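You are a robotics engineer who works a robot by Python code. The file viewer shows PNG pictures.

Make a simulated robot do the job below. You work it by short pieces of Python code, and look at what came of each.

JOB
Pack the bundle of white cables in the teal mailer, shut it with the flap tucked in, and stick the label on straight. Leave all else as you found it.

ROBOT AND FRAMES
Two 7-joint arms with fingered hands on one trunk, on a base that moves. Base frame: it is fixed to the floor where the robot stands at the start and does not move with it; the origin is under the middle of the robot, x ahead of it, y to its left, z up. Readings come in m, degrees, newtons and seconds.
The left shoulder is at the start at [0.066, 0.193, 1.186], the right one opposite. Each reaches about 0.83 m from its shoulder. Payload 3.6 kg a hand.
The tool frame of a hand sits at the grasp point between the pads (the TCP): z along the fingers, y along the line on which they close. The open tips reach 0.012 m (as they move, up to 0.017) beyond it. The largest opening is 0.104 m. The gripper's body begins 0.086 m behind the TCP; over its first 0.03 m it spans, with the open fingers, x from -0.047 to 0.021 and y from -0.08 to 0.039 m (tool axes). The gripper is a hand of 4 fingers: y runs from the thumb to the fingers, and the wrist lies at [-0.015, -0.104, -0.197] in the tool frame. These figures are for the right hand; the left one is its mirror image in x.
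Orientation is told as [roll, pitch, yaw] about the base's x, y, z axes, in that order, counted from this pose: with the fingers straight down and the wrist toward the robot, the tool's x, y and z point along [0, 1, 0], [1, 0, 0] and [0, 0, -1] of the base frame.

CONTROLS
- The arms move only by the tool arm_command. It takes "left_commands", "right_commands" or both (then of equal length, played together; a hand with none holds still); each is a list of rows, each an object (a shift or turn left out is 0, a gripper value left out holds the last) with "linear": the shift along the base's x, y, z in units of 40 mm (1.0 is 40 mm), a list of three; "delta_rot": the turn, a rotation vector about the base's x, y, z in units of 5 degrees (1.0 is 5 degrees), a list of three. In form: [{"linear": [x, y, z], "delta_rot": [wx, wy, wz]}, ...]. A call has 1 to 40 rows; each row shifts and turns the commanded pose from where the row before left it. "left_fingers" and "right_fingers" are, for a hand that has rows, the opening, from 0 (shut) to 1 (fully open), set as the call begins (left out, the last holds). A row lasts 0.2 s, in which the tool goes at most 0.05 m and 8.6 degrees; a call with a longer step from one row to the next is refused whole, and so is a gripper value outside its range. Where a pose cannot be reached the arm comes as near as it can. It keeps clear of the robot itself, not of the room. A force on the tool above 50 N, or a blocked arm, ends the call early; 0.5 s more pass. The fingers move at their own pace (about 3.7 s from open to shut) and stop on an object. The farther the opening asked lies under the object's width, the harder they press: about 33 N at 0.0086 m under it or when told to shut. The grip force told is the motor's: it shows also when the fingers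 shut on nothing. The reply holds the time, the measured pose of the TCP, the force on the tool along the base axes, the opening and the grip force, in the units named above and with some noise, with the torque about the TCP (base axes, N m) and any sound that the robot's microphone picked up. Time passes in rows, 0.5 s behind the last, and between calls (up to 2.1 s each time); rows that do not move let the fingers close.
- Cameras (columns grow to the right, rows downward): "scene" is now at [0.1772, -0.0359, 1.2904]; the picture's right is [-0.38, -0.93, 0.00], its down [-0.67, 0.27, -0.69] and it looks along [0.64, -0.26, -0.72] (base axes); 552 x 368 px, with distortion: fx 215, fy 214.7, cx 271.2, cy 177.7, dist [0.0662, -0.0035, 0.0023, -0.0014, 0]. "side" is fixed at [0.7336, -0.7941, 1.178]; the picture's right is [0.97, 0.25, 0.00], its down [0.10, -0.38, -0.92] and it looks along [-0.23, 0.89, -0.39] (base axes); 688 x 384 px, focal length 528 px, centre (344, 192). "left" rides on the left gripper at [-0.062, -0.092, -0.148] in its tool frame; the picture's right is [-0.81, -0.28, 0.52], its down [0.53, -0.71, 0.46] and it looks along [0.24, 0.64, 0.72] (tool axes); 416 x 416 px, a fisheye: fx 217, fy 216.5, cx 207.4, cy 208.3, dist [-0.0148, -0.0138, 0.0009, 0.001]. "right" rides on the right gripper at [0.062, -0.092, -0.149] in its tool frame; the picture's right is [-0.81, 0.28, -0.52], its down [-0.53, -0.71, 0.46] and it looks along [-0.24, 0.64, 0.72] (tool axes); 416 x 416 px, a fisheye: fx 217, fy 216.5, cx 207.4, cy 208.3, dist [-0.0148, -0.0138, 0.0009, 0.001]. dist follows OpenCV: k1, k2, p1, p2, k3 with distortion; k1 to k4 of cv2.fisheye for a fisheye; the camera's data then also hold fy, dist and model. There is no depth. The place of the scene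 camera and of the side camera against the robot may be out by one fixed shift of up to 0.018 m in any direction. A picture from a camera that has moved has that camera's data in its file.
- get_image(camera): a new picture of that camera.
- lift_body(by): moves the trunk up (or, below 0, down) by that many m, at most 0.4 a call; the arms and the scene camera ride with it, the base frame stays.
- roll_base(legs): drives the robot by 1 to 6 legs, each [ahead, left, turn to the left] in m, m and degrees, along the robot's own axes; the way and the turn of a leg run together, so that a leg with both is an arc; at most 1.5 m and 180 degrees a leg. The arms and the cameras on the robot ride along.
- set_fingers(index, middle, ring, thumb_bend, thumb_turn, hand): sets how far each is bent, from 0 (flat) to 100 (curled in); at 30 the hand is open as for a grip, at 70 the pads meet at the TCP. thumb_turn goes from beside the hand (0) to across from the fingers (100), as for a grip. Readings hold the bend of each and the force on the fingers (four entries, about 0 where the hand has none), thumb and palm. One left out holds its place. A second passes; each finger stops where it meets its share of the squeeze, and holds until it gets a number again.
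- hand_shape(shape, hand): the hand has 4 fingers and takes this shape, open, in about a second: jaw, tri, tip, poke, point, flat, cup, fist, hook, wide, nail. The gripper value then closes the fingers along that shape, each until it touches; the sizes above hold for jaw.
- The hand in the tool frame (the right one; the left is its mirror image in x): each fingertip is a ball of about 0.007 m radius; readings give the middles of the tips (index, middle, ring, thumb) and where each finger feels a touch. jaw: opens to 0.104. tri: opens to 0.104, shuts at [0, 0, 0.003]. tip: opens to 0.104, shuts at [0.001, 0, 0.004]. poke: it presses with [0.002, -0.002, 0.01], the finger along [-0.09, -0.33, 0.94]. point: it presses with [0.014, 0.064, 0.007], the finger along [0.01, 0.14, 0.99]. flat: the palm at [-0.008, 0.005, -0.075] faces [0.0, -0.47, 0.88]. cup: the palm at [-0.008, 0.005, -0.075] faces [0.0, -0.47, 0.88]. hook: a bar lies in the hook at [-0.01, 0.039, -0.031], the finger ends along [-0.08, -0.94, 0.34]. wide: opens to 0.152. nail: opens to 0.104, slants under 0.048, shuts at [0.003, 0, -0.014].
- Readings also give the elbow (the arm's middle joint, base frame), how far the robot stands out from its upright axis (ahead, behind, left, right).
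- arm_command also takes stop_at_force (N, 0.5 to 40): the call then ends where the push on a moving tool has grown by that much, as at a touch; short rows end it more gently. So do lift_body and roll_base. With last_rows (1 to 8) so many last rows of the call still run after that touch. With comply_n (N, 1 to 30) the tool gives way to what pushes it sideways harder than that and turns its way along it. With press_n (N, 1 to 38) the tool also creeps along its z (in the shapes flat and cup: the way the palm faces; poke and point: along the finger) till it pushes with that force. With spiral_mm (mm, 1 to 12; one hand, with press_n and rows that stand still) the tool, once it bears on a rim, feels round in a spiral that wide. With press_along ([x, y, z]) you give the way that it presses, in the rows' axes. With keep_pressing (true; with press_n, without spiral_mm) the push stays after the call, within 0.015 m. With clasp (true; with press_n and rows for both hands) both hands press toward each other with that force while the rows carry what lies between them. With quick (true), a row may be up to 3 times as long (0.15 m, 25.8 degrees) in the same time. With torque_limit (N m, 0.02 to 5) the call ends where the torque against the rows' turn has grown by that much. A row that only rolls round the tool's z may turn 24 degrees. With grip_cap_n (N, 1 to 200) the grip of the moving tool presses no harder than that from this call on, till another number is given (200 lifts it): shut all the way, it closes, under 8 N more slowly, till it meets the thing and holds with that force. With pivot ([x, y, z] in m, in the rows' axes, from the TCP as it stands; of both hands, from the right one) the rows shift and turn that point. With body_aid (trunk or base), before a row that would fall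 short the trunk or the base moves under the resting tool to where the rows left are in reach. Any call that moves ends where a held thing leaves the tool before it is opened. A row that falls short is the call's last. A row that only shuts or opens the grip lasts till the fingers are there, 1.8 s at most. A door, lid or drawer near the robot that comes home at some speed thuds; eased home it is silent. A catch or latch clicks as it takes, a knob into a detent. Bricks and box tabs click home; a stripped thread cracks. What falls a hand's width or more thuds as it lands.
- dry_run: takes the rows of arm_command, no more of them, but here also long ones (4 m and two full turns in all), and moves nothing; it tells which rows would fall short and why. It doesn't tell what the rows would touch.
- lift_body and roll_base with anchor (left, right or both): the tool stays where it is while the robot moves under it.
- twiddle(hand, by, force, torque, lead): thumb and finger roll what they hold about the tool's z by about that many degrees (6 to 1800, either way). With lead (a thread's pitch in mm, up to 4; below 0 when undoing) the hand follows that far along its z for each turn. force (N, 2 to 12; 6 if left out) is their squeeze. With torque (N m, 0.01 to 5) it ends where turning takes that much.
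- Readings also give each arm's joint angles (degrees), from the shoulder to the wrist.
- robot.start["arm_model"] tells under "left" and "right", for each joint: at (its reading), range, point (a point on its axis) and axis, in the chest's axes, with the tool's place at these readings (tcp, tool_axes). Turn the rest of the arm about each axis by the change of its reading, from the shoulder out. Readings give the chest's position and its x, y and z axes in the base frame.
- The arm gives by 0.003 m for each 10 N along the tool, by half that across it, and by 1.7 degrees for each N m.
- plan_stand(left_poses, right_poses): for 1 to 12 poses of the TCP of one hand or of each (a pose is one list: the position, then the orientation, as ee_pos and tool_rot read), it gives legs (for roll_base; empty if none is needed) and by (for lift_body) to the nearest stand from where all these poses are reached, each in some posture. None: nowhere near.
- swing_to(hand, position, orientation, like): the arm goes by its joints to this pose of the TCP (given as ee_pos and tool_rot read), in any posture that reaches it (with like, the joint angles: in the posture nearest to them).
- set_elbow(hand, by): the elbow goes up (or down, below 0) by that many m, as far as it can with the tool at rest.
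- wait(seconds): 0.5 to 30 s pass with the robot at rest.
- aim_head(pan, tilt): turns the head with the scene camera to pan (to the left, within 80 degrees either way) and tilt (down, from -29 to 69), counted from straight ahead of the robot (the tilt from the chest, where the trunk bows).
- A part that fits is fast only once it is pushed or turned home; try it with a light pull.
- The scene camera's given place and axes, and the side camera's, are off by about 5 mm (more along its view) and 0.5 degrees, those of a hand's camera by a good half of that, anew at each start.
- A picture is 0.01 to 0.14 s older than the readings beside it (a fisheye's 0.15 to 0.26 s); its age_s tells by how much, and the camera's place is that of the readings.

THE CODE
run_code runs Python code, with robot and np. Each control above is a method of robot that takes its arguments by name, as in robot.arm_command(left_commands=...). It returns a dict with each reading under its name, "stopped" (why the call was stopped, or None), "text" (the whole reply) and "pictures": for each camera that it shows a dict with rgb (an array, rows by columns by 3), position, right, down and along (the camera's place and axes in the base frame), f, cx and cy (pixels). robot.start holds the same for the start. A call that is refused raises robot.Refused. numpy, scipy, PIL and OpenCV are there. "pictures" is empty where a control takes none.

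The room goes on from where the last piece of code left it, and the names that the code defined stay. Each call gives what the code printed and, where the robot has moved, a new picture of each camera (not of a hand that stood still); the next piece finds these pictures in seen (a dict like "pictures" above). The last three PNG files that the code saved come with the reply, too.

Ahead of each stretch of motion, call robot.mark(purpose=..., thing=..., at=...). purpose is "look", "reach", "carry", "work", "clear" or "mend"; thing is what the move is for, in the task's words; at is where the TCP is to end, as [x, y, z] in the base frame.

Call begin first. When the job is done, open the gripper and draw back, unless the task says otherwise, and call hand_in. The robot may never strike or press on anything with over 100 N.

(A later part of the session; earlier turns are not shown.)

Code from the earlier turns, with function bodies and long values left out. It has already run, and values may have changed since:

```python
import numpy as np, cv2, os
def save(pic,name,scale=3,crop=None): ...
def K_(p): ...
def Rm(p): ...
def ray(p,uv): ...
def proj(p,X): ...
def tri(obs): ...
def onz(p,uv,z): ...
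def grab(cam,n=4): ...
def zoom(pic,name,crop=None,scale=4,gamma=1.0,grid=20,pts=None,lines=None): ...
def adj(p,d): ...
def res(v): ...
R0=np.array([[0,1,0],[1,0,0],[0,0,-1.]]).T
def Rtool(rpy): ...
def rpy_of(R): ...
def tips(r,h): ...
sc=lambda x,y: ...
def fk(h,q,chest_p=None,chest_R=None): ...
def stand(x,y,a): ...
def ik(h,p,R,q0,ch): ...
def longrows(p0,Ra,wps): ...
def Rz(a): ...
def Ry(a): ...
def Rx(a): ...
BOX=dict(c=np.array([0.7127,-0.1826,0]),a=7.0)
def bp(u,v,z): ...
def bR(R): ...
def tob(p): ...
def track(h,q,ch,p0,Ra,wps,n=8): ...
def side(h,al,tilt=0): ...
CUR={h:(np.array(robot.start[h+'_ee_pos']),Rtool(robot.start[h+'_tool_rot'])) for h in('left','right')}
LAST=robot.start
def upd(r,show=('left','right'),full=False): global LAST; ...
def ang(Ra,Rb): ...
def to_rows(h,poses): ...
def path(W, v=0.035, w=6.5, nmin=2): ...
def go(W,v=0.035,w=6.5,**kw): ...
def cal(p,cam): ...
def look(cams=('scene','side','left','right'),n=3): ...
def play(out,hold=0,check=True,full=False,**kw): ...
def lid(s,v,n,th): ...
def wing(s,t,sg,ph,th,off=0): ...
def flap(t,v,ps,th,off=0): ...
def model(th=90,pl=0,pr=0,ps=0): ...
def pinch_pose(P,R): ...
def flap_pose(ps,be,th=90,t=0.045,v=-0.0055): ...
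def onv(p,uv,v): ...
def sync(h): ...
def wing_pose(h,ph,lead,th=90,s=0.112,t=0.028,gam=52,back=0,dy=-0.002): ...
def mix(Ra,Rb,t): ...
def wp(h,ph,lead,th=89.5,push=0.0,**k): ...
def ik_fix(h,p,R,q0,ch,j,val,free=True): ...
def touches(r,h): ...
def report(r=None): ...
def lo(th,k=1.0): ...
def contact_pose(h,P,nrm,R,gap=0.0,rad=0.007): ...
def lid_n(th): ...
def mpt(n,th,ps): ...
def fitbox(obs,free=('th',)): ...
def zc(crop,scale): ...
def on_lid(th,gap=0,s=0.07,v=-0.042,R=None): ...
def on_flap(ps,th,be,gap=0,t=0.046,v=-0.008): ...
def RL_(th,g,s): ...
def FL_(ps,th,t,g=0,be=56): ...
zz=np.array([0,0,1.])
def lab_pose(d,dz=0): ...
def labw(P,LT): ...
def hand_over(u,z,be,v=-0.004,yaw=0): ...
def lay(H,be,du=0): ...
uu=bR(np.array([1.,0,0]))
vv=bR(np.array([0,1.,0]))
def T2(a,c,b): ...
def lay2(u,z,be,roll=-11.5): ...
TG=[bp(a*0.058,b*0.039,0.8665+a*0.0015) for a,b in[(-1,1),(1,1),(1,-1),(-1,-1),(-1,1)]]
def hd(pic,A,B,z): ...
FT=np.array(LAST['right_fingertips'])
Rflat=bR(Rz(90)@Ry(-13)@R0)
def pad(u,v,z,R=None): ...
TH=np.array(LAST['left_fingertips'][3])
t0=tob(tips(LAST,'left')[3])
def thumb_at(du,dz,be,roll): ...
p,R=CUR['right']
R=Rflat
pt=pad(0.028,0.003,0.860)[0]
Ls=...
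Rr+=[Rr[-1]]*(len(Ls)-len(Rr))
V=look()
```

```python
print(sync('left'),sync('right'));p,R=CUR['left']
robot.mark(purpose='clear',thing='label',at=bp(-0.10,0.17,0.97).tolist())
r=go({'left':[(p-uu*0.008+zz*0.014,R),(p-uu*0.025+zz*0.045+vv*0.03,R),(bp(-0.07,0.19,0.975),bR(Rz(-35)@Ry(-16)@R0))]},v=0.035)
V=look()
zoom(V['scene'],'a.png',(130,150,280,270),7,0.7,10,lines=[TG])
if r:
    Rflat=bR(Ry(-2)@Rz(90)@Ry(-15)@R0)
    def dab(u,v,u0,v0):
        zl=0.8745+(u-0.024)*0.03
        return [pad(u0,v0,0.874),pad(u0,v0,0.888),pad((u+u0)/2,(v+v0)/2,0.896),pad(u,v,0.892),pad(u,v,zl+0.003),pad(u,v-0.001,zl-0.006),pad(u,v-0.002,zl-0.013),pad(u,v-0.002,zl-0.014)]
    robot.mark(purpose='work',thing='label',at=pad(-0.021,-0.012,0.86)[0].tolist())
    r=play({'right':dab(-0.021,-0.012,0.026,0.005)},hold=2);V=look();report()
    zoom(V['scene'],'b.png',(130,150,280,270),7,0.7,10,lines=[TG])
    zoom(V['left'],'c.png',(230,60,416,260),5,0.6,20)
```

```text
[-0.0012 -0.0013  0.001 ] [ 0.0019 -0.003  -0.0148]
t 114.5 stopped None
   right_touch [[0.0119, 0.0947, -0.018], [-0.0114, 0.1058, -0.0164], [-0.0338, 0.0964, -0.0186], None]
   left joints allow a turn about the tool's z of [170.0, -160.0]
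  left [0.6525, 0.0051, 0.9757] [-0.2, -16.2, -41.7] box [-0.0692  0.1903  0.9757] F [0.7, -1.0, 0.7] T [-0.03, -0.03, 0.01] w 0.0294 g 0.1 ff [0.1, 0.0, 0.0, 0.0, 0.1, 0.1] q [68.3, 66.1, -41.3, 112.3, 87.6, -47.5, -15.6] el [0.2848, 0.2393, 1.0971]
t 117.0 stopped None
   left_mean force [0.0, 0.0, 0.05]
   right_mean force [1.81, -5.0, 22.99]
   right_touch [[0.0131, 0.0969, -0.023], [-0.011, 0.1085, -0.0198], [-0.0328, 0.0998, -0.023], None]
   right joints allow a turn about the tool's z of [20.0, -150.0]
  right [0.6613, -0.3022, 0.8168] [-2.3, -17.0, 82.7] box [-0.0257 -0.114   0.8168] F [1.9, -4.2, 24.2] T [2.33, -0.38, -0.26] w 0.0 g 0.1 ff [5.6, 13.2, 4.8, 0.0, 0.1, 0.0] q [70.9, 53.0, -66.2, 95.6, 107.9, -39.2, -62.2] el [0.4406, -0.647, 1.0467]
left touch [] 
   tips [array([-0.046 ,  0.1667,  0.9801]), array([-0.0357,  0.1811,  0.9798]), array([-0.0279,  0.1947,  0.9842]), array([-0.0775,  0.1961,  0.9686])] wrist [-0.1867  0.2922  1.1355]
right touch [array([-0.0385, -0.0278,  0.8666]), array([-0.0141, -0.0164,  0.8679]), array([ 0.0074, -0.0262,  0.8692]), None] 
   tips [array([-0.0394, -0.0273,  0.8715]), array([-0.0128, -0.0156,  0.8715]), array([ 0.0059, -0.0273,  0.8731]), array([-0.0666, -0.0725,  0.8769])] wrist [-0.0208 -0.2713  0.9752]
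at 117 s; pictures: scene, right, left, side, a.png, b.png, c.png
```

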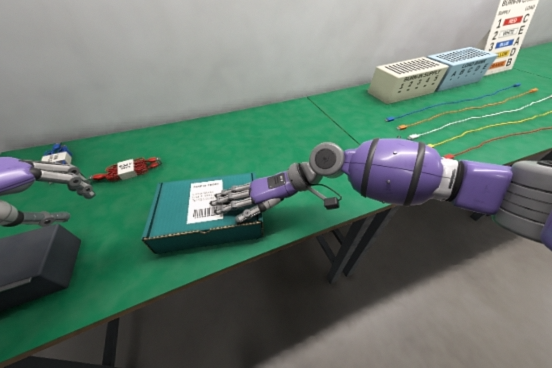

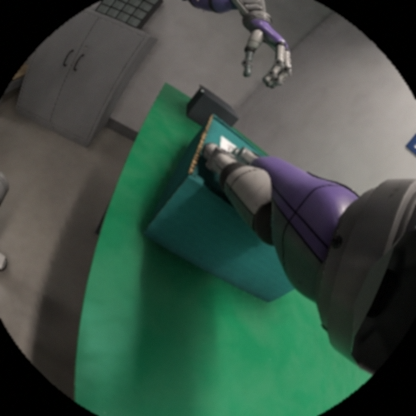

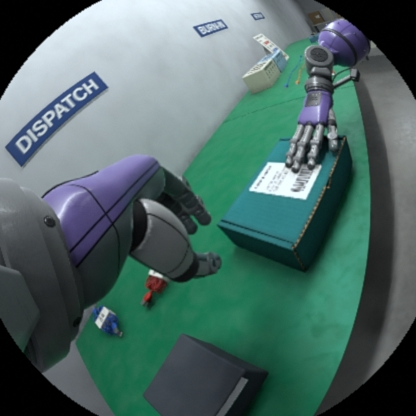

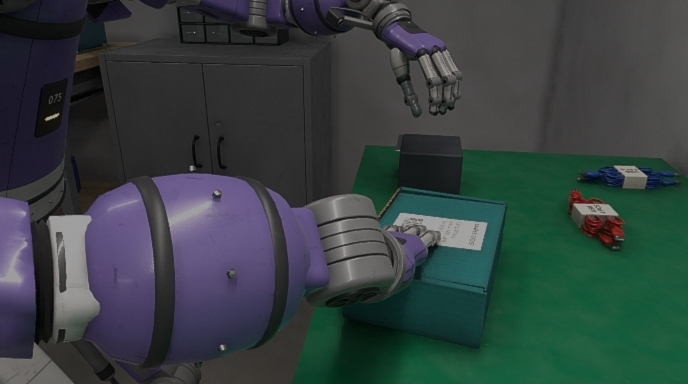

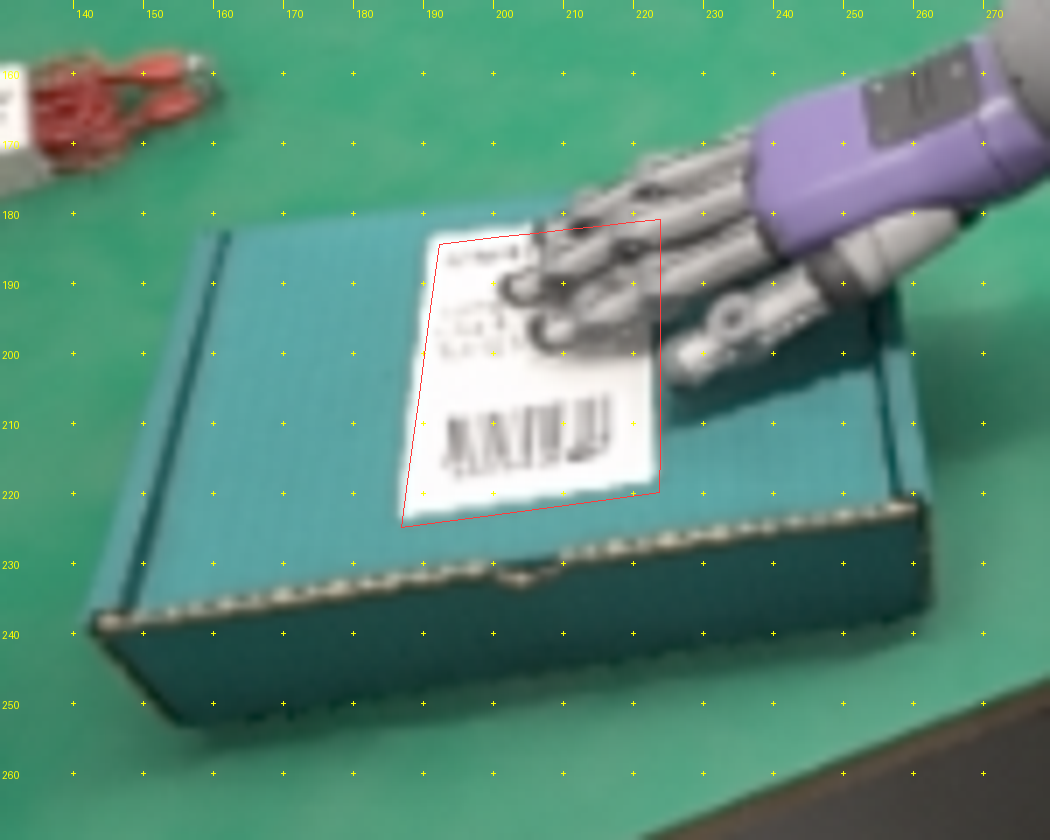

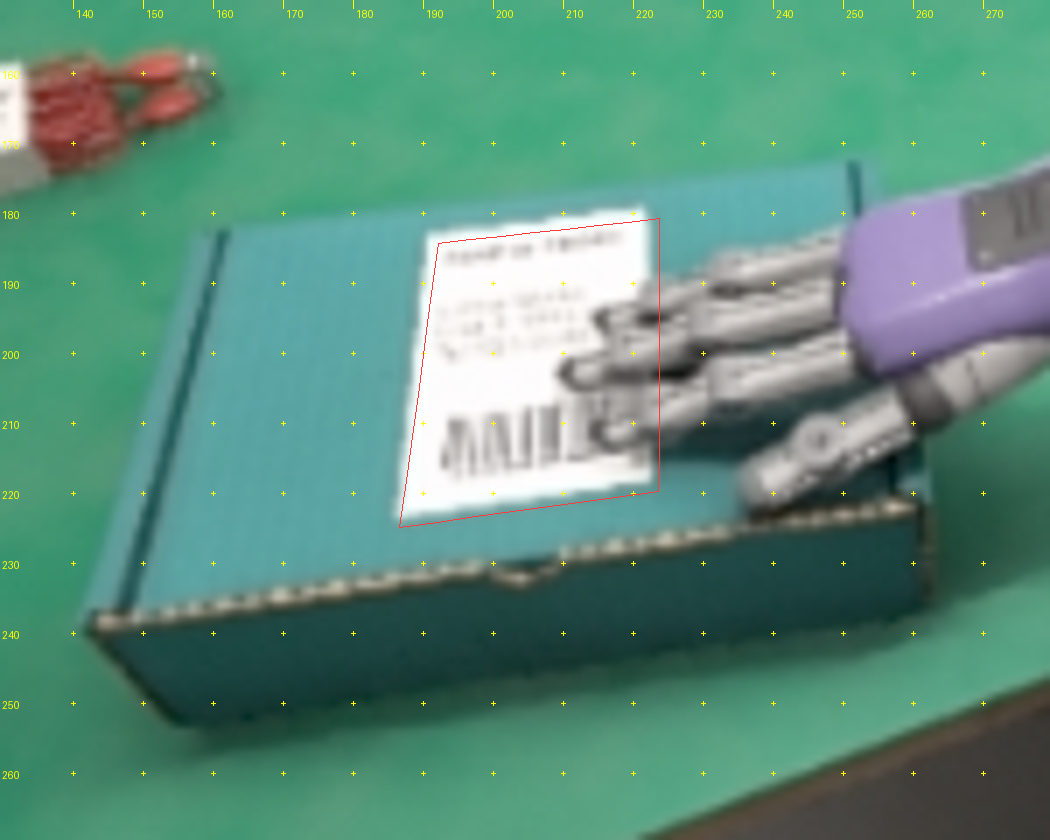

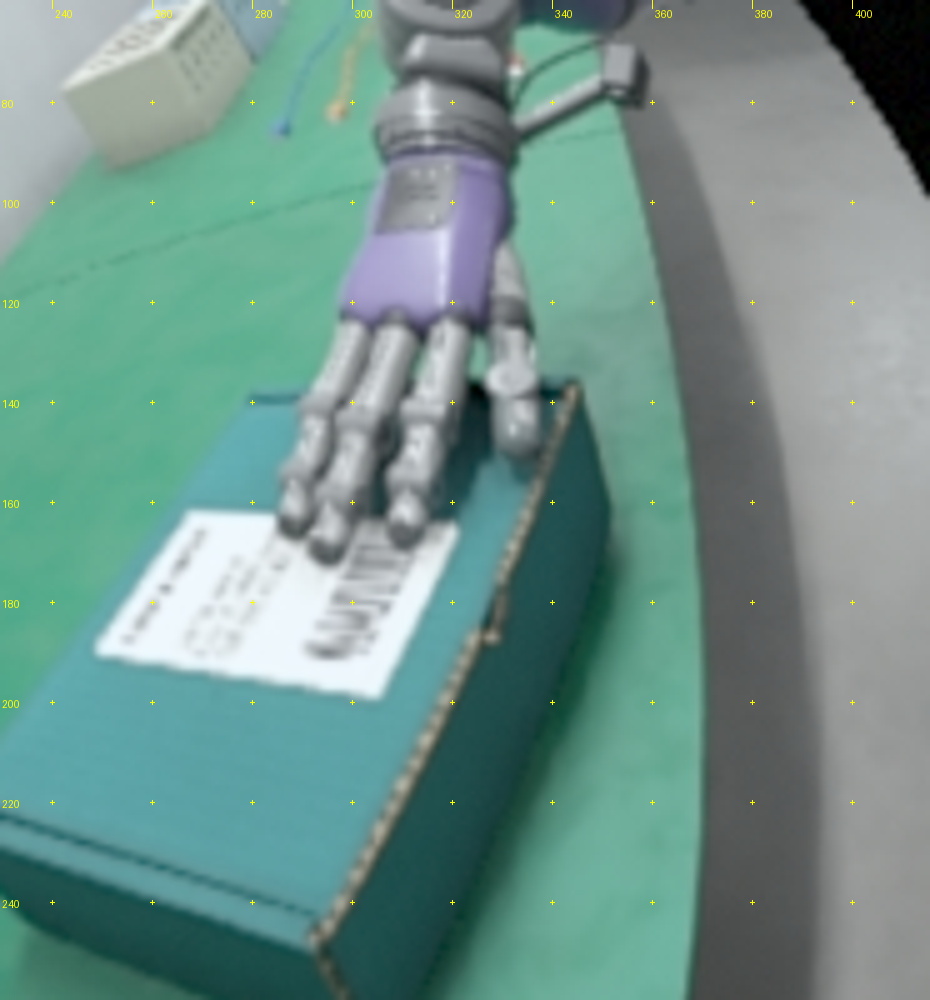

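```python
import inspect
P=look()
zoom(P['scene'],'a.png',(130,150,280,270),7,grid=0)
zoom(P['left'],'b.png',(230,60,416,260),5,grid=0)
zoom(P['side'],'c.png',(330,160,520,300),5.5,grid=0)
report()
print(BOX, Rflat, FT)
```

```text
left touch [] 
   tips [array([-0.046 ,  0.1667,  0.9801]), array([-0.0357,  0.1811,  0.9798]), array([-0.0279,  0.1947,  0.9842]), array([-0.0775,  0.1961,  0.9686])] wrist [-0.1867  0.2922  1.1355]
right touch [array([-0.0385, -0.0278,  0.8666]), array([-0.0141, -0.0164,  0.8679]), array([ 0.0074, -0.0262,  0.8692]), None] 
   tips [array([-0.0394, -0.0273,  0.8715]), array([-0.0128, -0.0156,  0.8715]), array([ 0.0059, -0.0273,  0.8731]), array([-0.0666, -0.0725,  0.8769])] wrist [-0.0208 -0.2713  0.9752]
{'c': array([ 0.6998, -0.1918,  0.    ]), 'a': -6.5} [[-0.993   0.1004  0.0628]
 [ 0.1131  0.9607  0.2533]
 [-0.0349  0.2587 -0.9653]] [[ 0.011   0.0971 -0.0247]
 [-0.0111  0.1059 -0.0199]
 [-0.0322  0.0983 -0.0237]
 [ 0.0396  0.0568 -0.0471]]
at 117 s; pictures: a.png, b.png, c.png
```

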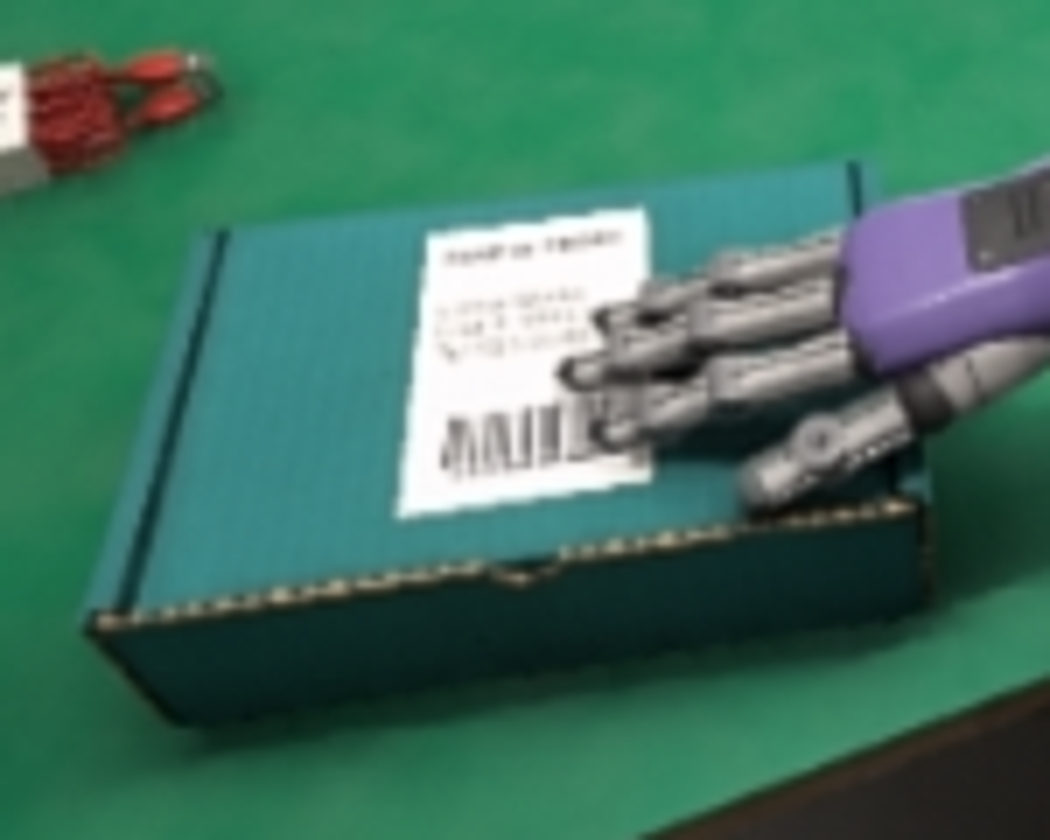

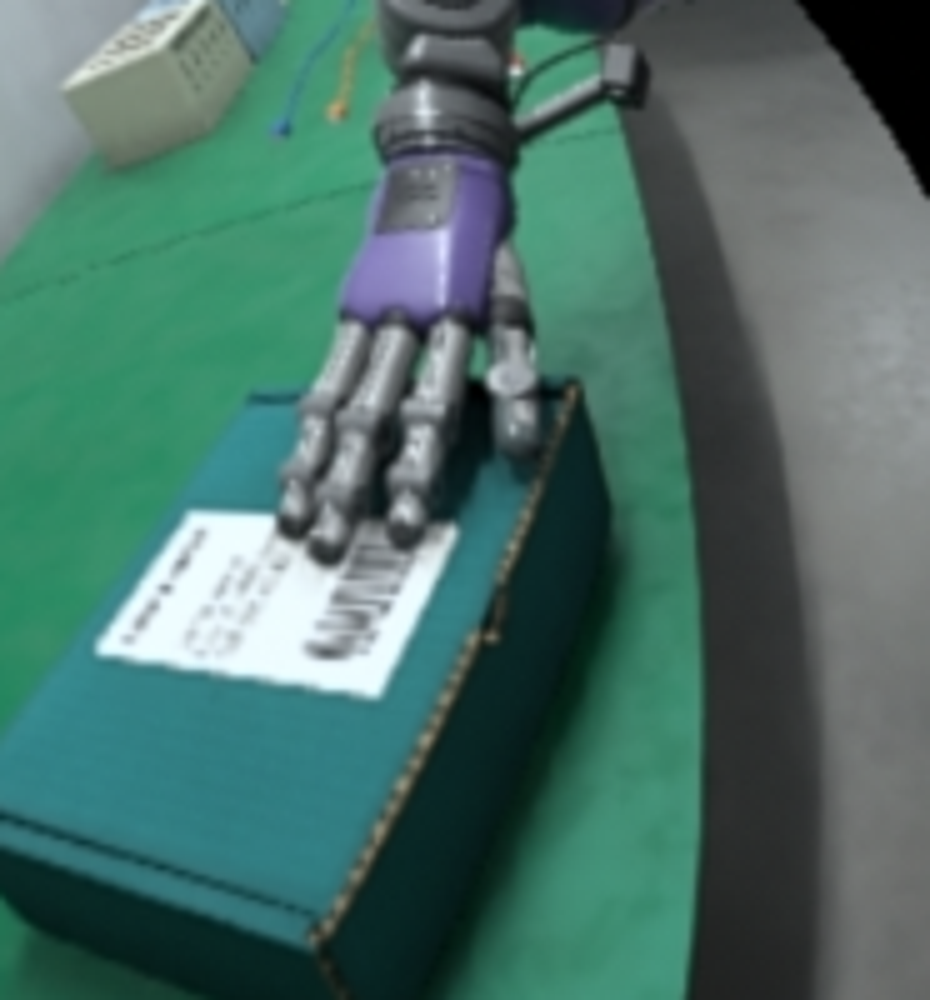

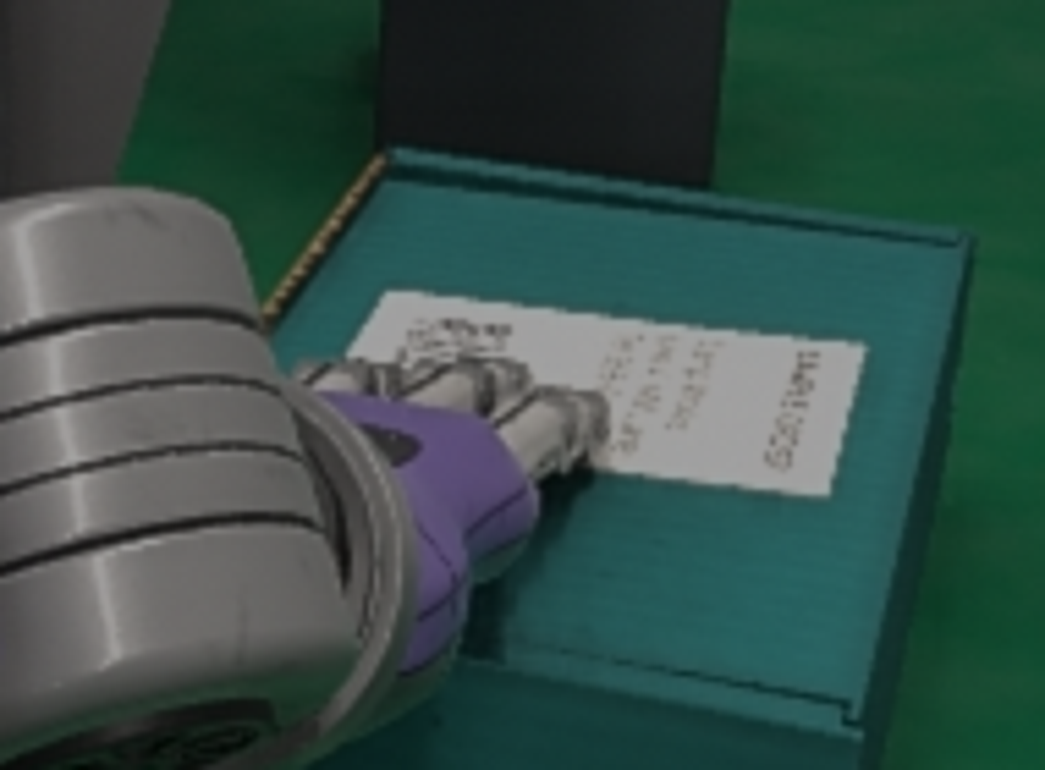

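```python
print(sync('right'))
CUR['right']=(CUR['right'][0],Rflat.copy())
print(CUR['right'][0], pad(-0.021,-0.014,0.859)[0])
def dab2(u,v,u0,v0,ov=0.008):
    zl=0.8745+(u-0.024)*0.03
    return [pad(u0,v0,0.875),pad(u0,v0,0.887),pad((u+u0)/2,(v+v0)/2,0.894),pad(u,v,0.890),pad(u,v,zl+0.003),pad(u,v-0.0005,zl-0.004),pad(u,v-0.001,zl-ov),pad(u,v-0.001,zl-ov-0.0005)]
d=robot.dry_run(right_commands=to_rows('right',dab2(-0.022,0.033,-0.021,-0.014)))
print(d['text'])
print([tob(np.array(x)) for x in d['right fingertips at the last pose, as now bent (base frame)']])
```

```text
[-0.0034  0.003  -0.0213]
[ 0.6579 -0.2992  0.7955] [ 0.6569 -0.2988  0.812 ]
every row is in reach
right fingertips at the last pose, as now bent (base frame): [[0.658, -0.166, 0.872], [0.684, -0.157, 0.871], [0.703, -0.17, 0.872], [0.625, -0.207, 0.881]]
[array([-0.0444,  0.0209,  0.872 ]), array([-0.0196,  0.0328,  0.871 ]), array([0.0008, 0.022 , 0.872 ]), array([-0.0725, -0.0236,  0.881 ])]
at 117 s; pictures: scene, side
```

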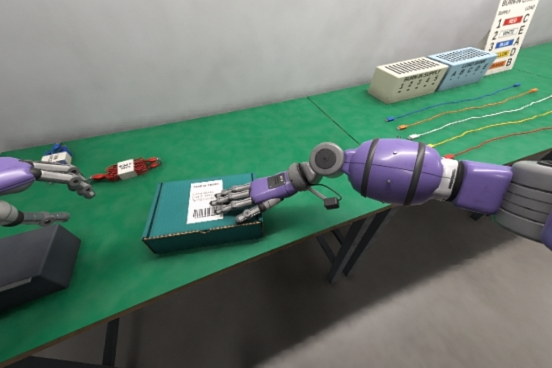

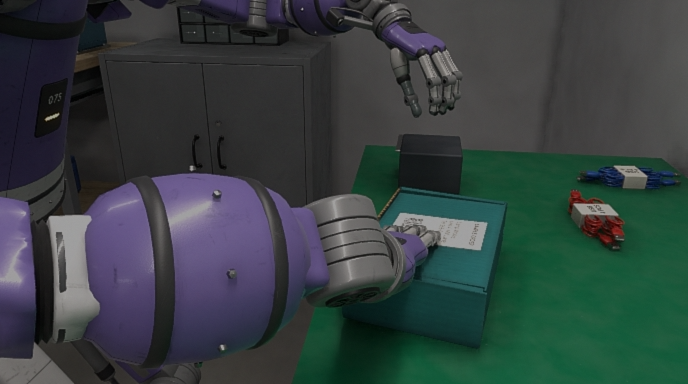

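```python
from scipy.spatial.transform import Rotation as Rot
def cmdpose(h,n=14):
    rng=np.random.default_rng(0); acc=[]
    key=h+' fingertips at the last pose, as now bent (base frame)'
    for i in range(n):
        s=rng.uniform(0,0.001,3)+[0,0,0.03]
        d=robot.dry_run(**{h+'_commands':[{'linear':list(s/0.04)}]})
        acc.append(np.array(d[key])-s)
    T=np.mean(acc,0); F=np.array(LAST[h+'_fingertips'])
    r,res=Rot.align_vectors(T-T.mean(0),F-F.mean(0)); R=r.as_matrix()
    return T.mean(0)-R@F.mean(0),R,res,T
p,R,res,T=cmdpose('right')
print(p,R,res,[tob(x) for x in T])
print('vs Rflat',np.degrees(Rot.from_matrix(R@Rflat.T).as_rotvec()))
Rm=Rtool(LAST['right_tool_rot']); print('meas vs cmd',np.degrees(Rot.from_matrix(Rm@R.T).as_rotvec()), np.array(LAST['right_ee_pos'])-p)
print(robot.dry_run(right_commands=[{}])['text'])
```

```text
[ 0.6568 -0.3025  0.8001] [[-0.9919  0.12    0.0406]
 [ 0.1262  0.9652  0.2289]
 [-0.0118  0.2322 -0.9726]] 0.0013976688187955957 [array([-0.0427, -0.0249,  0.8496]), array([-0.0176, -0.0137,  0.8486]), array([ 0.0023, -0.0241,  0.8499]), array([-0.0701, -0.07  ,  0.8587])]
vs Rflat [-1.4032  1.505  -0.7853]
meas vs cmd [ 3.352  -1.9867 -0.6339] [0.0045 0.0003 0.0167]
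every row is in reach
right fingertips at the last pose, as now bent (base frame): [[0.655, -0.212, 0.85], [0.681, -0.203, 0.849], [0.699, -0.216, 0.85], [0.622, -0.253, 0.859]]
at 117 s; pictures: scene, side
```

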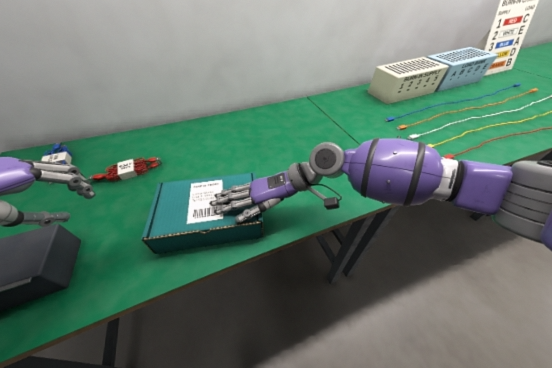

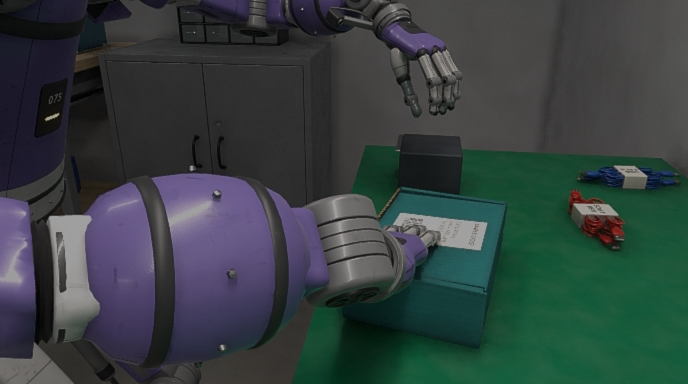

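```python
CUR['right']=(p.copy(),R.copy())
def dab3(u,v,ov=0.013):
    p0,R0_=CUR['right']; t=tob(p0+R0_@FT[1]); u0,v0=t[0],t[1]
    zl=0.8745+(u-0.024)*0.03
    return [pad(u0,v0,0.872,R0_),pad(u0,v0,0.887,R0_),pad((u+u0)/2,(v+v0)/2,0.895),pad(u,v,0.891),pad(u,v,zl+0.003),pad(u,v-0.0005,zl-0.005),pad(u,v-0.001,zl-ov+0.001),pad(u,v-0.001,zl-ov)]
W=dab3(-0.024,0.033)
robot.mark(purpose='work',thing='label',at=[float(x) for x in W[-1][0]])
r=play({'right':W})
report()
```

```text
t 119.1 stopped None
   right_touch [[0.0109, 0.0964, -0.0222], [-0.0109, 0.1084, -0.0174], [-0.0326, 0.0981, -0.021], None]
   right joints allow a turn about the tool's z of [10.0, -150.0]
  right [0.6598, -0.2527, 0.8208] [-3.3, -15.8, 85.0] box [-0.0328 -0.065   0.8208] F [-1.1, -2.5, 9.8] T [0.99, -0.22, 0.15] w 0.0 g 0.0 ff [3.1, 4.3, 2.1, 0.1, 0.1, 0.0] q [75.1, 47.0, -70.0, 96.2, 99.0, -38.3, -52.9] el [0.4607, -0.6199, 1.0385]
left touch [] 
   tips [array([-0.0456,  0.1669,  0.9801]), array([-0.0353,  0.1813,  0.9798]), array([-0.0276,  0.1949,  0.9842]), array([-0.0771,  0.1964,  0.9686])] wrist [-0.1863  0.2924  1.1355]
right touch [array([-0.0472,  0.0215,  0.8678]), array([-0.0255,  0.0346,  0.8676]), array([-0.0038,  0.0239,  0.8695]), None] 
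   tips [array([-0.0479,  0.022 ,  0.8728]), array([-0.0253,  0.0337,  0.8733]), array([-0.0038,  0.0229,  0.8749]), array([-0.0761, -0.0237,  0.8793])] wrist [-0.0251 -0.2187  0.9826]
at 119 s; pictures: scene, right, side
```

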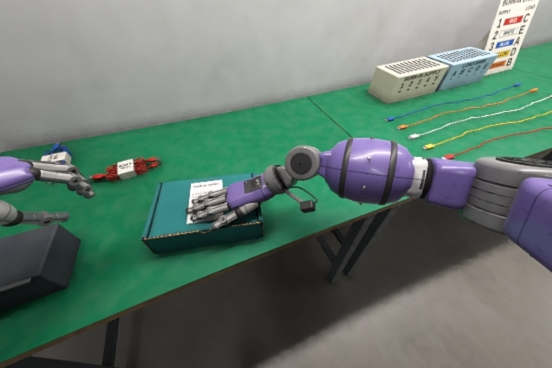

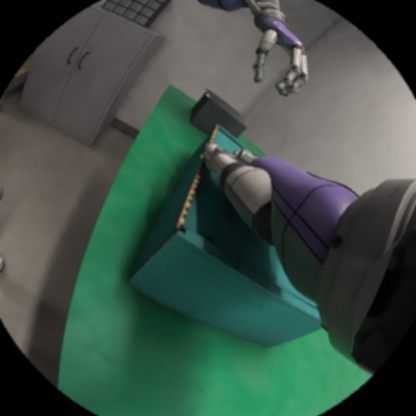

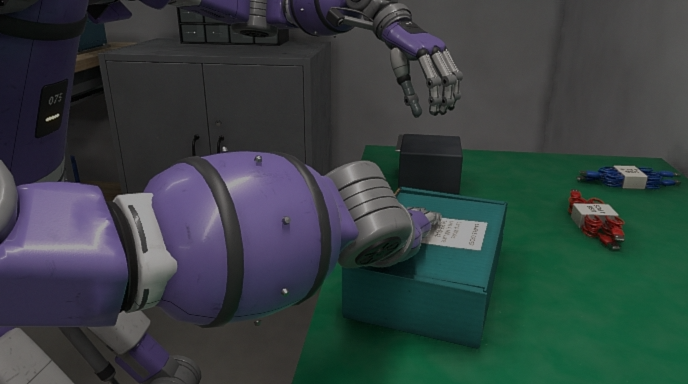

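```python
for (u,v) in ((0.032,0.033),(0.032,-0.016)):
    p,R,res,T=cmdpose('right',6)
    print('cmd',p,'planned',W[-1][0],np.degrees(Rot.from_matrix(R@Rflat.T).as_rotvec()))
    if np.linalg.norm(p-W[-1][0])<0.004: CUR['right']=(W[-1][0].copy(),W[-1][1].copy())
    else: CUR['right']=(p,R)
    W=dab3(u,v,0.014)
    robot.mark(purpose='work',thing='label',at=[float(x) for x in W[-1][0]])
    r=play({'right':W})
    if r is None or r['stopped']: break
    report()
    if r['right_contact_force'][2]>20: break
```

```text
cmd [ 0.6596 -0.2536  0.8142] planned [ 0.6591 -0.2527  0.8131] [-1.1015 -0.2082  0.3615]
t 121.2 stopped None
   right_touch [[0.0116, 0.097, -0.0216], [-0.0097, 0.1082, -0.0186], [-0.0316, 0.0971, -0.0202], None]
   right joints allow a turn about the tool's z of [20.0, -120.0]
  right [0.7152, -0.2609, 0.8216] [-3.4, -16.0, 84.8] box [ 0.0232 -0.0669  0.8216] F [-2.0, -3.9, 9.8] T [1.1, -0.26, 0.02] w 0.0 g 0.1 ff [2.9, 3.1, 3.9, 0.0, 0.1, 0.0] q [78.0, 40.9, -66.7, 81.4, 106.4, -45.1, -63.3] el [0.4831, -0.5892, 1.0374]
left touch [] 
   tips [array([-0.0456,  0.1666,  0.9799]), array([-0.0353,  0.181 ,  0.9796]), array([-0.0275,  0.1946,  0.984 ]), array([-0.0771,  0.1961,  0.9684])] wrist [-0.1863  0.2921  1.1353]
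right touch [array([0.0083, 0.0203, 0.8684]), array([0.0295, 0.032 , 0.8698]), array([0.0515, 0.021 , 0.8695]), None] 
   tips [array([0.0077, 0.0196, 0.874 ]), array([0.0302, 0.0321, 0.8745]), array([0.0538, 0.0213, 0.8737]), array([-0.0201, -0.0256,  0.8802])] wrist [ 0.03   -0.2212  0.9828]
cmd [ 0.7167 -0.2619  0.8178] planned [ 0.7148 -0.2591  0.8138] [-3.0551 -2.0355  0.5602]
t 123.3 stopped None
   right_touch [[0.0128, 0.0958, -0.0216], [-0.0096, 0.1075, -0.0178], [-0.0333, 0.0987, -0.0214], None]
   right joints allow a turn about the tool's z of [20.0, -120.0]
  right [0.7087, -0.3051, 0.8185] [-0.6, -18.6, 83.6] box [ 0.0217 -0.1116  0.8185] F [-1.0, -3.9, 12.1] T [1.14, -0.19, 0.09] w 0.0 g 0.0 ff [6.7, 3.9, 1.0, 0.0, 0.1, 0.0] q [72.6, 45.5, -60.5, 80.4, 113.8, -49.7, -71.5] el [0.4622, -0.6144, 1.0344]
left touch [] 
   tips [array([-0.0457,  0.1668,  0.9799]), array([-0.0354,  0.1812,  0.9796]), array([-0.0276,  0.1948,  0.984 ]), array([-0.0772,  0.1962,  0.9684])] wrist [-0.1864  0.2923  1.1353]
right touch [array([ 0.0085, -0.0276,  0.8694]), array([ 0.031 , -0.0154,  0.8698]), array([ 0.0546, -0.0249,  0.8706]), None] 
   tips [array([ 0.0087, -0.0286,  0.874 ]), array([ 0.032 , -0.015 ,  0.8754]), array([ 0.054 , -0.0256,  0.8765]), array([-0.0184, -0.0727,  0.8809])] wrist [ 0.0349 -0.273   0.9722]
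at 123 s; pictures: scene, right, side
```

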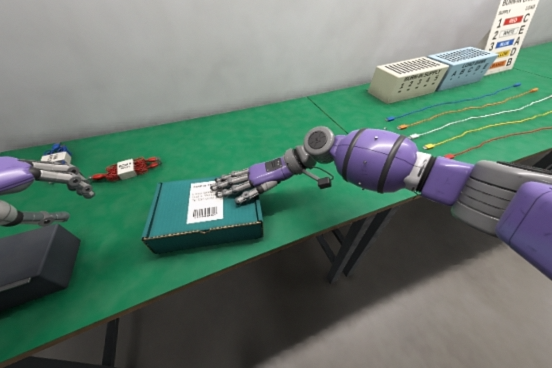

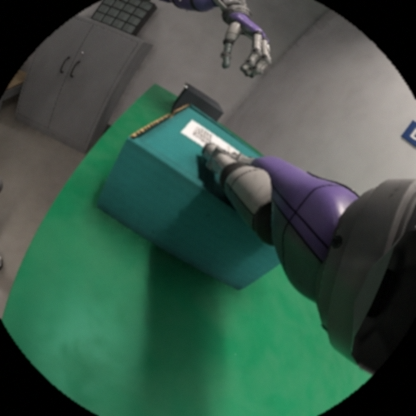

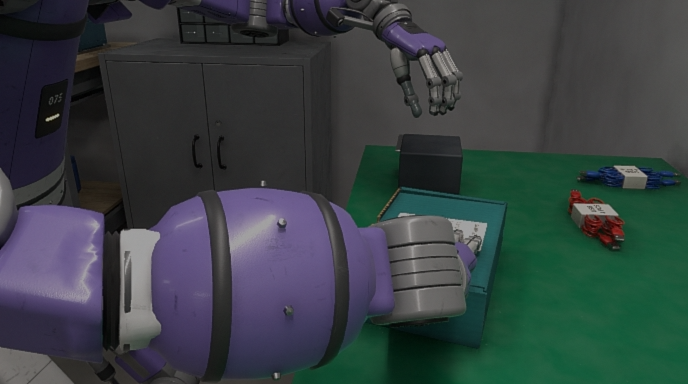

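```python
P=look()
zoom(P['scene'],'a.png',(130,150,280,270),7,grid=0)
zoom(P['left'],'b.png',(230,60,416,260),5,grid=0)
zoom(P['right'],'c.png',(110,80,290,220),6,grid=0)
p,R,res,T=cmdpose('right',8); print(p,W[-1][0],np.degrees(Rot.from_matrix(R@Rflat.T).as_rotvec()))
CUR['right']=(p,R); print(sync('left'))
t=tob(p+R@FT[1]); print(t)
WR=[pad(t[0],t[1],0.876,R),pad(t[0],t[1],0.898,R),pad(t[0]-0.005,t[1]-0.012,0.925,R),pad(t[0]-0.02,t[1]-0.035,0.95,R),pad(t[0]-0.04,t[1]-0.063,0.972,R),pad(t[0]-0.06,t[1]-0.093,0.99,R),pad(t[0]-0.08,t[1]-0.123,1.005,R),pad(t[0]-0.10,t[1]-0.15,1.016,R),pad(t[0]-0.113,t[1]-0.17,1.022,R),pad(t[0]-0.12,t[1]-0.18,1.025,R)]
pl,Rl=CUR['left']
s=np.linspace(0,1,11)[1:]; s=3*s**2-2*s**3
WL=[(pl+k*np.array([-0.03,0.03,0.05]),Rl) for k in s]
d=robot.dry_run(right_commands=to_rows('right',WR),left_commands=to_rows('left',WL)); print(d['text'])
```

```text
[ 0.7078 -0.3061  0.8111] [ 0.7092 -0.3078  0.8138] [ 1.7074  1.5772 -0.4372]
[-0.0012 -0.0003  0.0003]
[ 0.0326 -0.0169  0.8603]
every row is in reach
left fingertips at the last pose, as now bent (base frame): [[0.642, 0.009, 1.03], [0.654, 0.022, 1.03], [0.663, 0.034, 1.034], [0.614, 0.042, 1.019]]
right fingertips at the last pose, as now bent (base frame): [[0.566, -0.385, 1.028], [0.59, -0.375, 1.029], [0.611, -0.388, 1.03], [0.533, -0.426, 1.037]]
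at 123 s; pictures: scene, side, a.png, b.png, c.png
```

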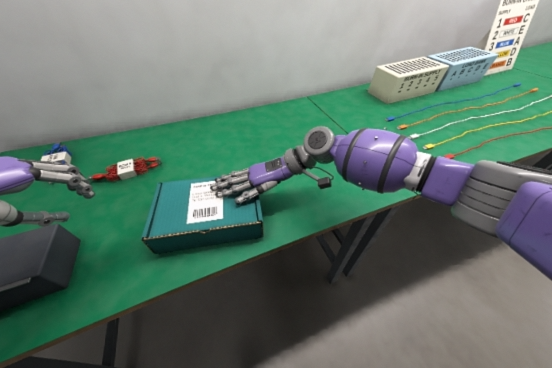

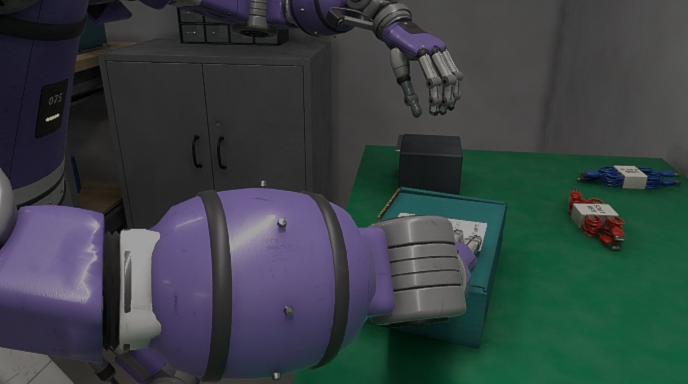

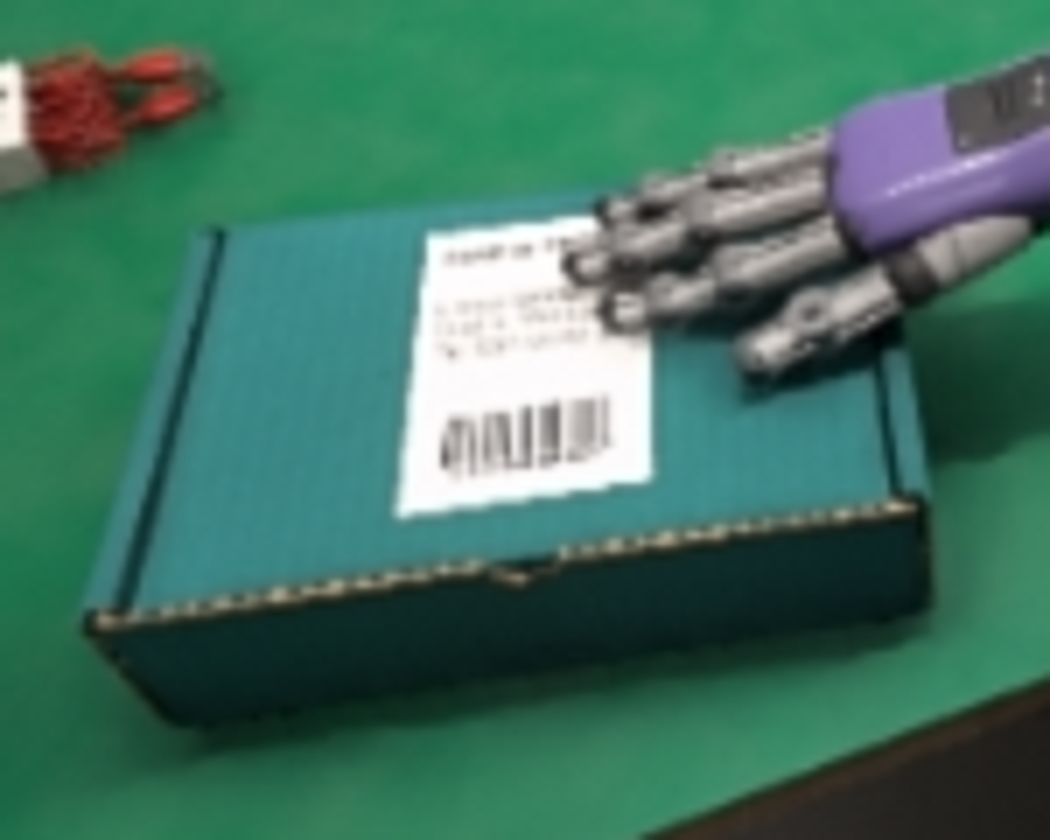

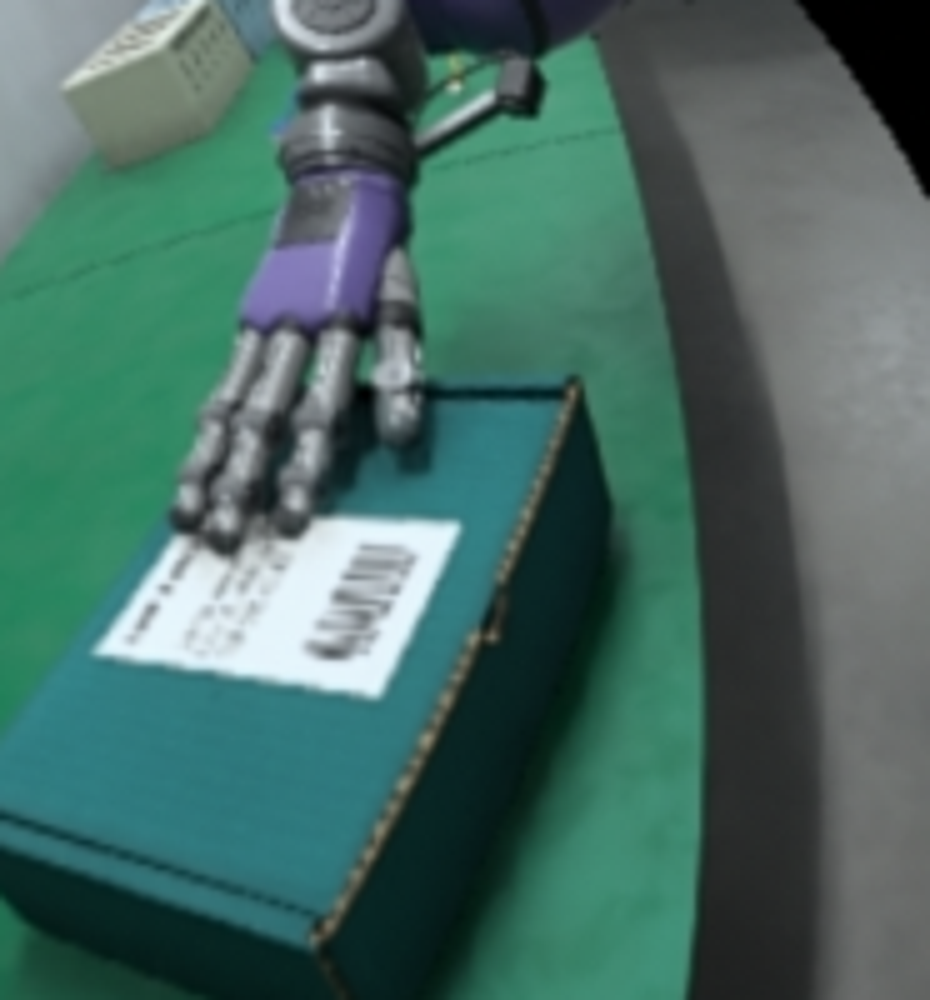

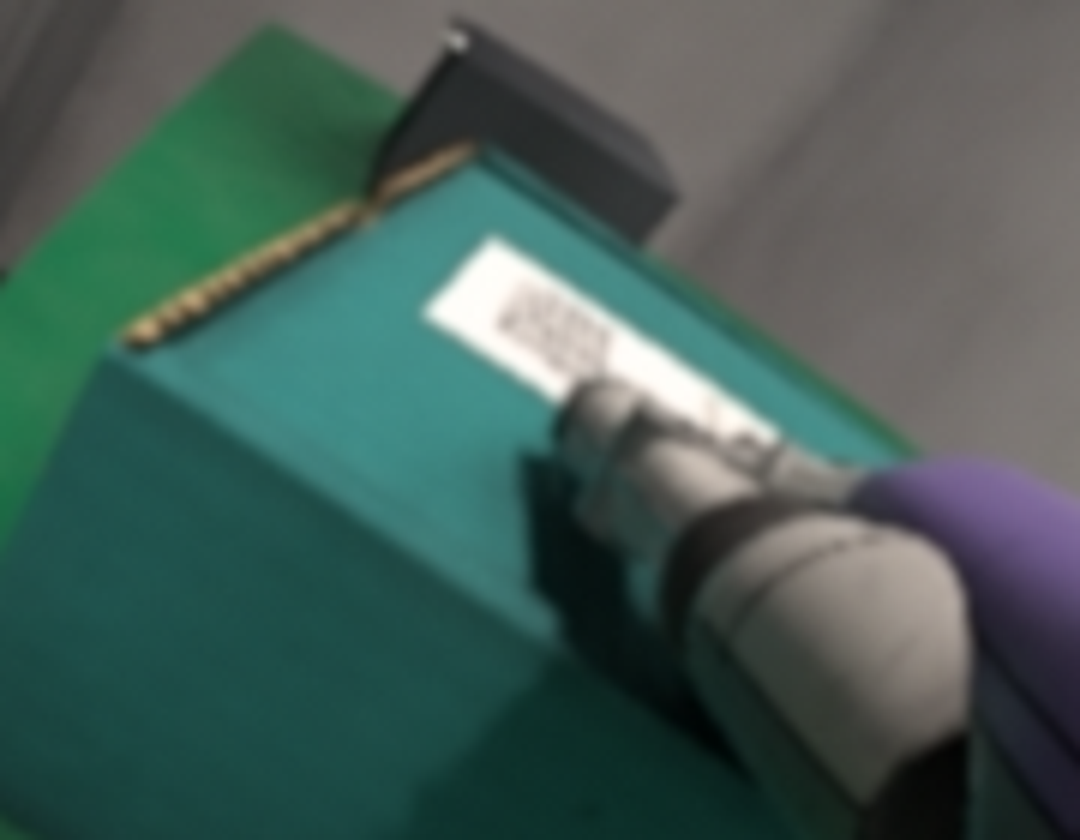

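```python
robot.mark(purpose='clear',thing='teal mailer',at=[float(x) for x in WR[-1][0]])
r=play({'right':WR,'left':WL},left_fingers=1.0)
report()
P=look()
zoom(P['scene'],'a.png',(130,150,280,270),7,grid=0)
zoom(P['left'],'b.png',(210,60,416,280),4.5,grid=0)
zoom(P['side'],'c.png',(320,160,530,360),5,gamma=0.75,grid=0)
```

```text
t 126.4 stopped None
   left joints allow a turn about the tool's z of [170.0, -160.0]
   right joints allow a turn about the tool's z of [70.0, -150.0]
  right [0.5699, -0.4725, 0.9739] [-0.2, -16.2, 83.5] box [-0.0972 -0.2936  0.9739] F [0.8, 0.4, -0.2] T [0.01, 0.02, -0.01] w 0.0 g 0.1 ff [0.0, 0.0, 0.0, 0.0, 0.1, 0.0] q [68.4, 94.8, -54.3, 115.9, 141.3, -53.4, -78.2] el [0.3057, -0.741, 1.2028]
  left [0.6218, 0.0361, 1.0233] [-0.2, -16.1, -41.7] box [-0.1032  0.2176  1.0233] F [-0.4, -0.2, -0.3] T [0.01, -0.02, 0.02] w 0.0987 g 0.0 ff [0.0, 0.0, 0.0, 0.0, 0.1, 0.0] q [68.2, 75.9, -35.5, 116.4, 98.5, -49.7, -18.2] el [0.2518, 0.2565, 1.1344]
left touch [] 
   tips [array([-0.06  ,  0.1799,  1.0368]), array([-0.0497,  0.1926,  1.0366]), array([-0.0395,  0.2069,  1.0398]), array([-0.1504,  0.2511,  1.0057])] wrist [-0.2205  0.3195  1.1837]
right touch [] 
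   tips [array([-0.1095, -0.2091,  1.0249]), array([-0.0865, -0.197 ,  1.022 ]), array([-0.0641, -0.2074,  1.0242]), array([-0.137 , -0.2522,  1.0348])] wrist [-0.0829 -0.4484  1.1341]
at 126 s; pictures: scene, right, left, side, a.png, b.png, c.png
```

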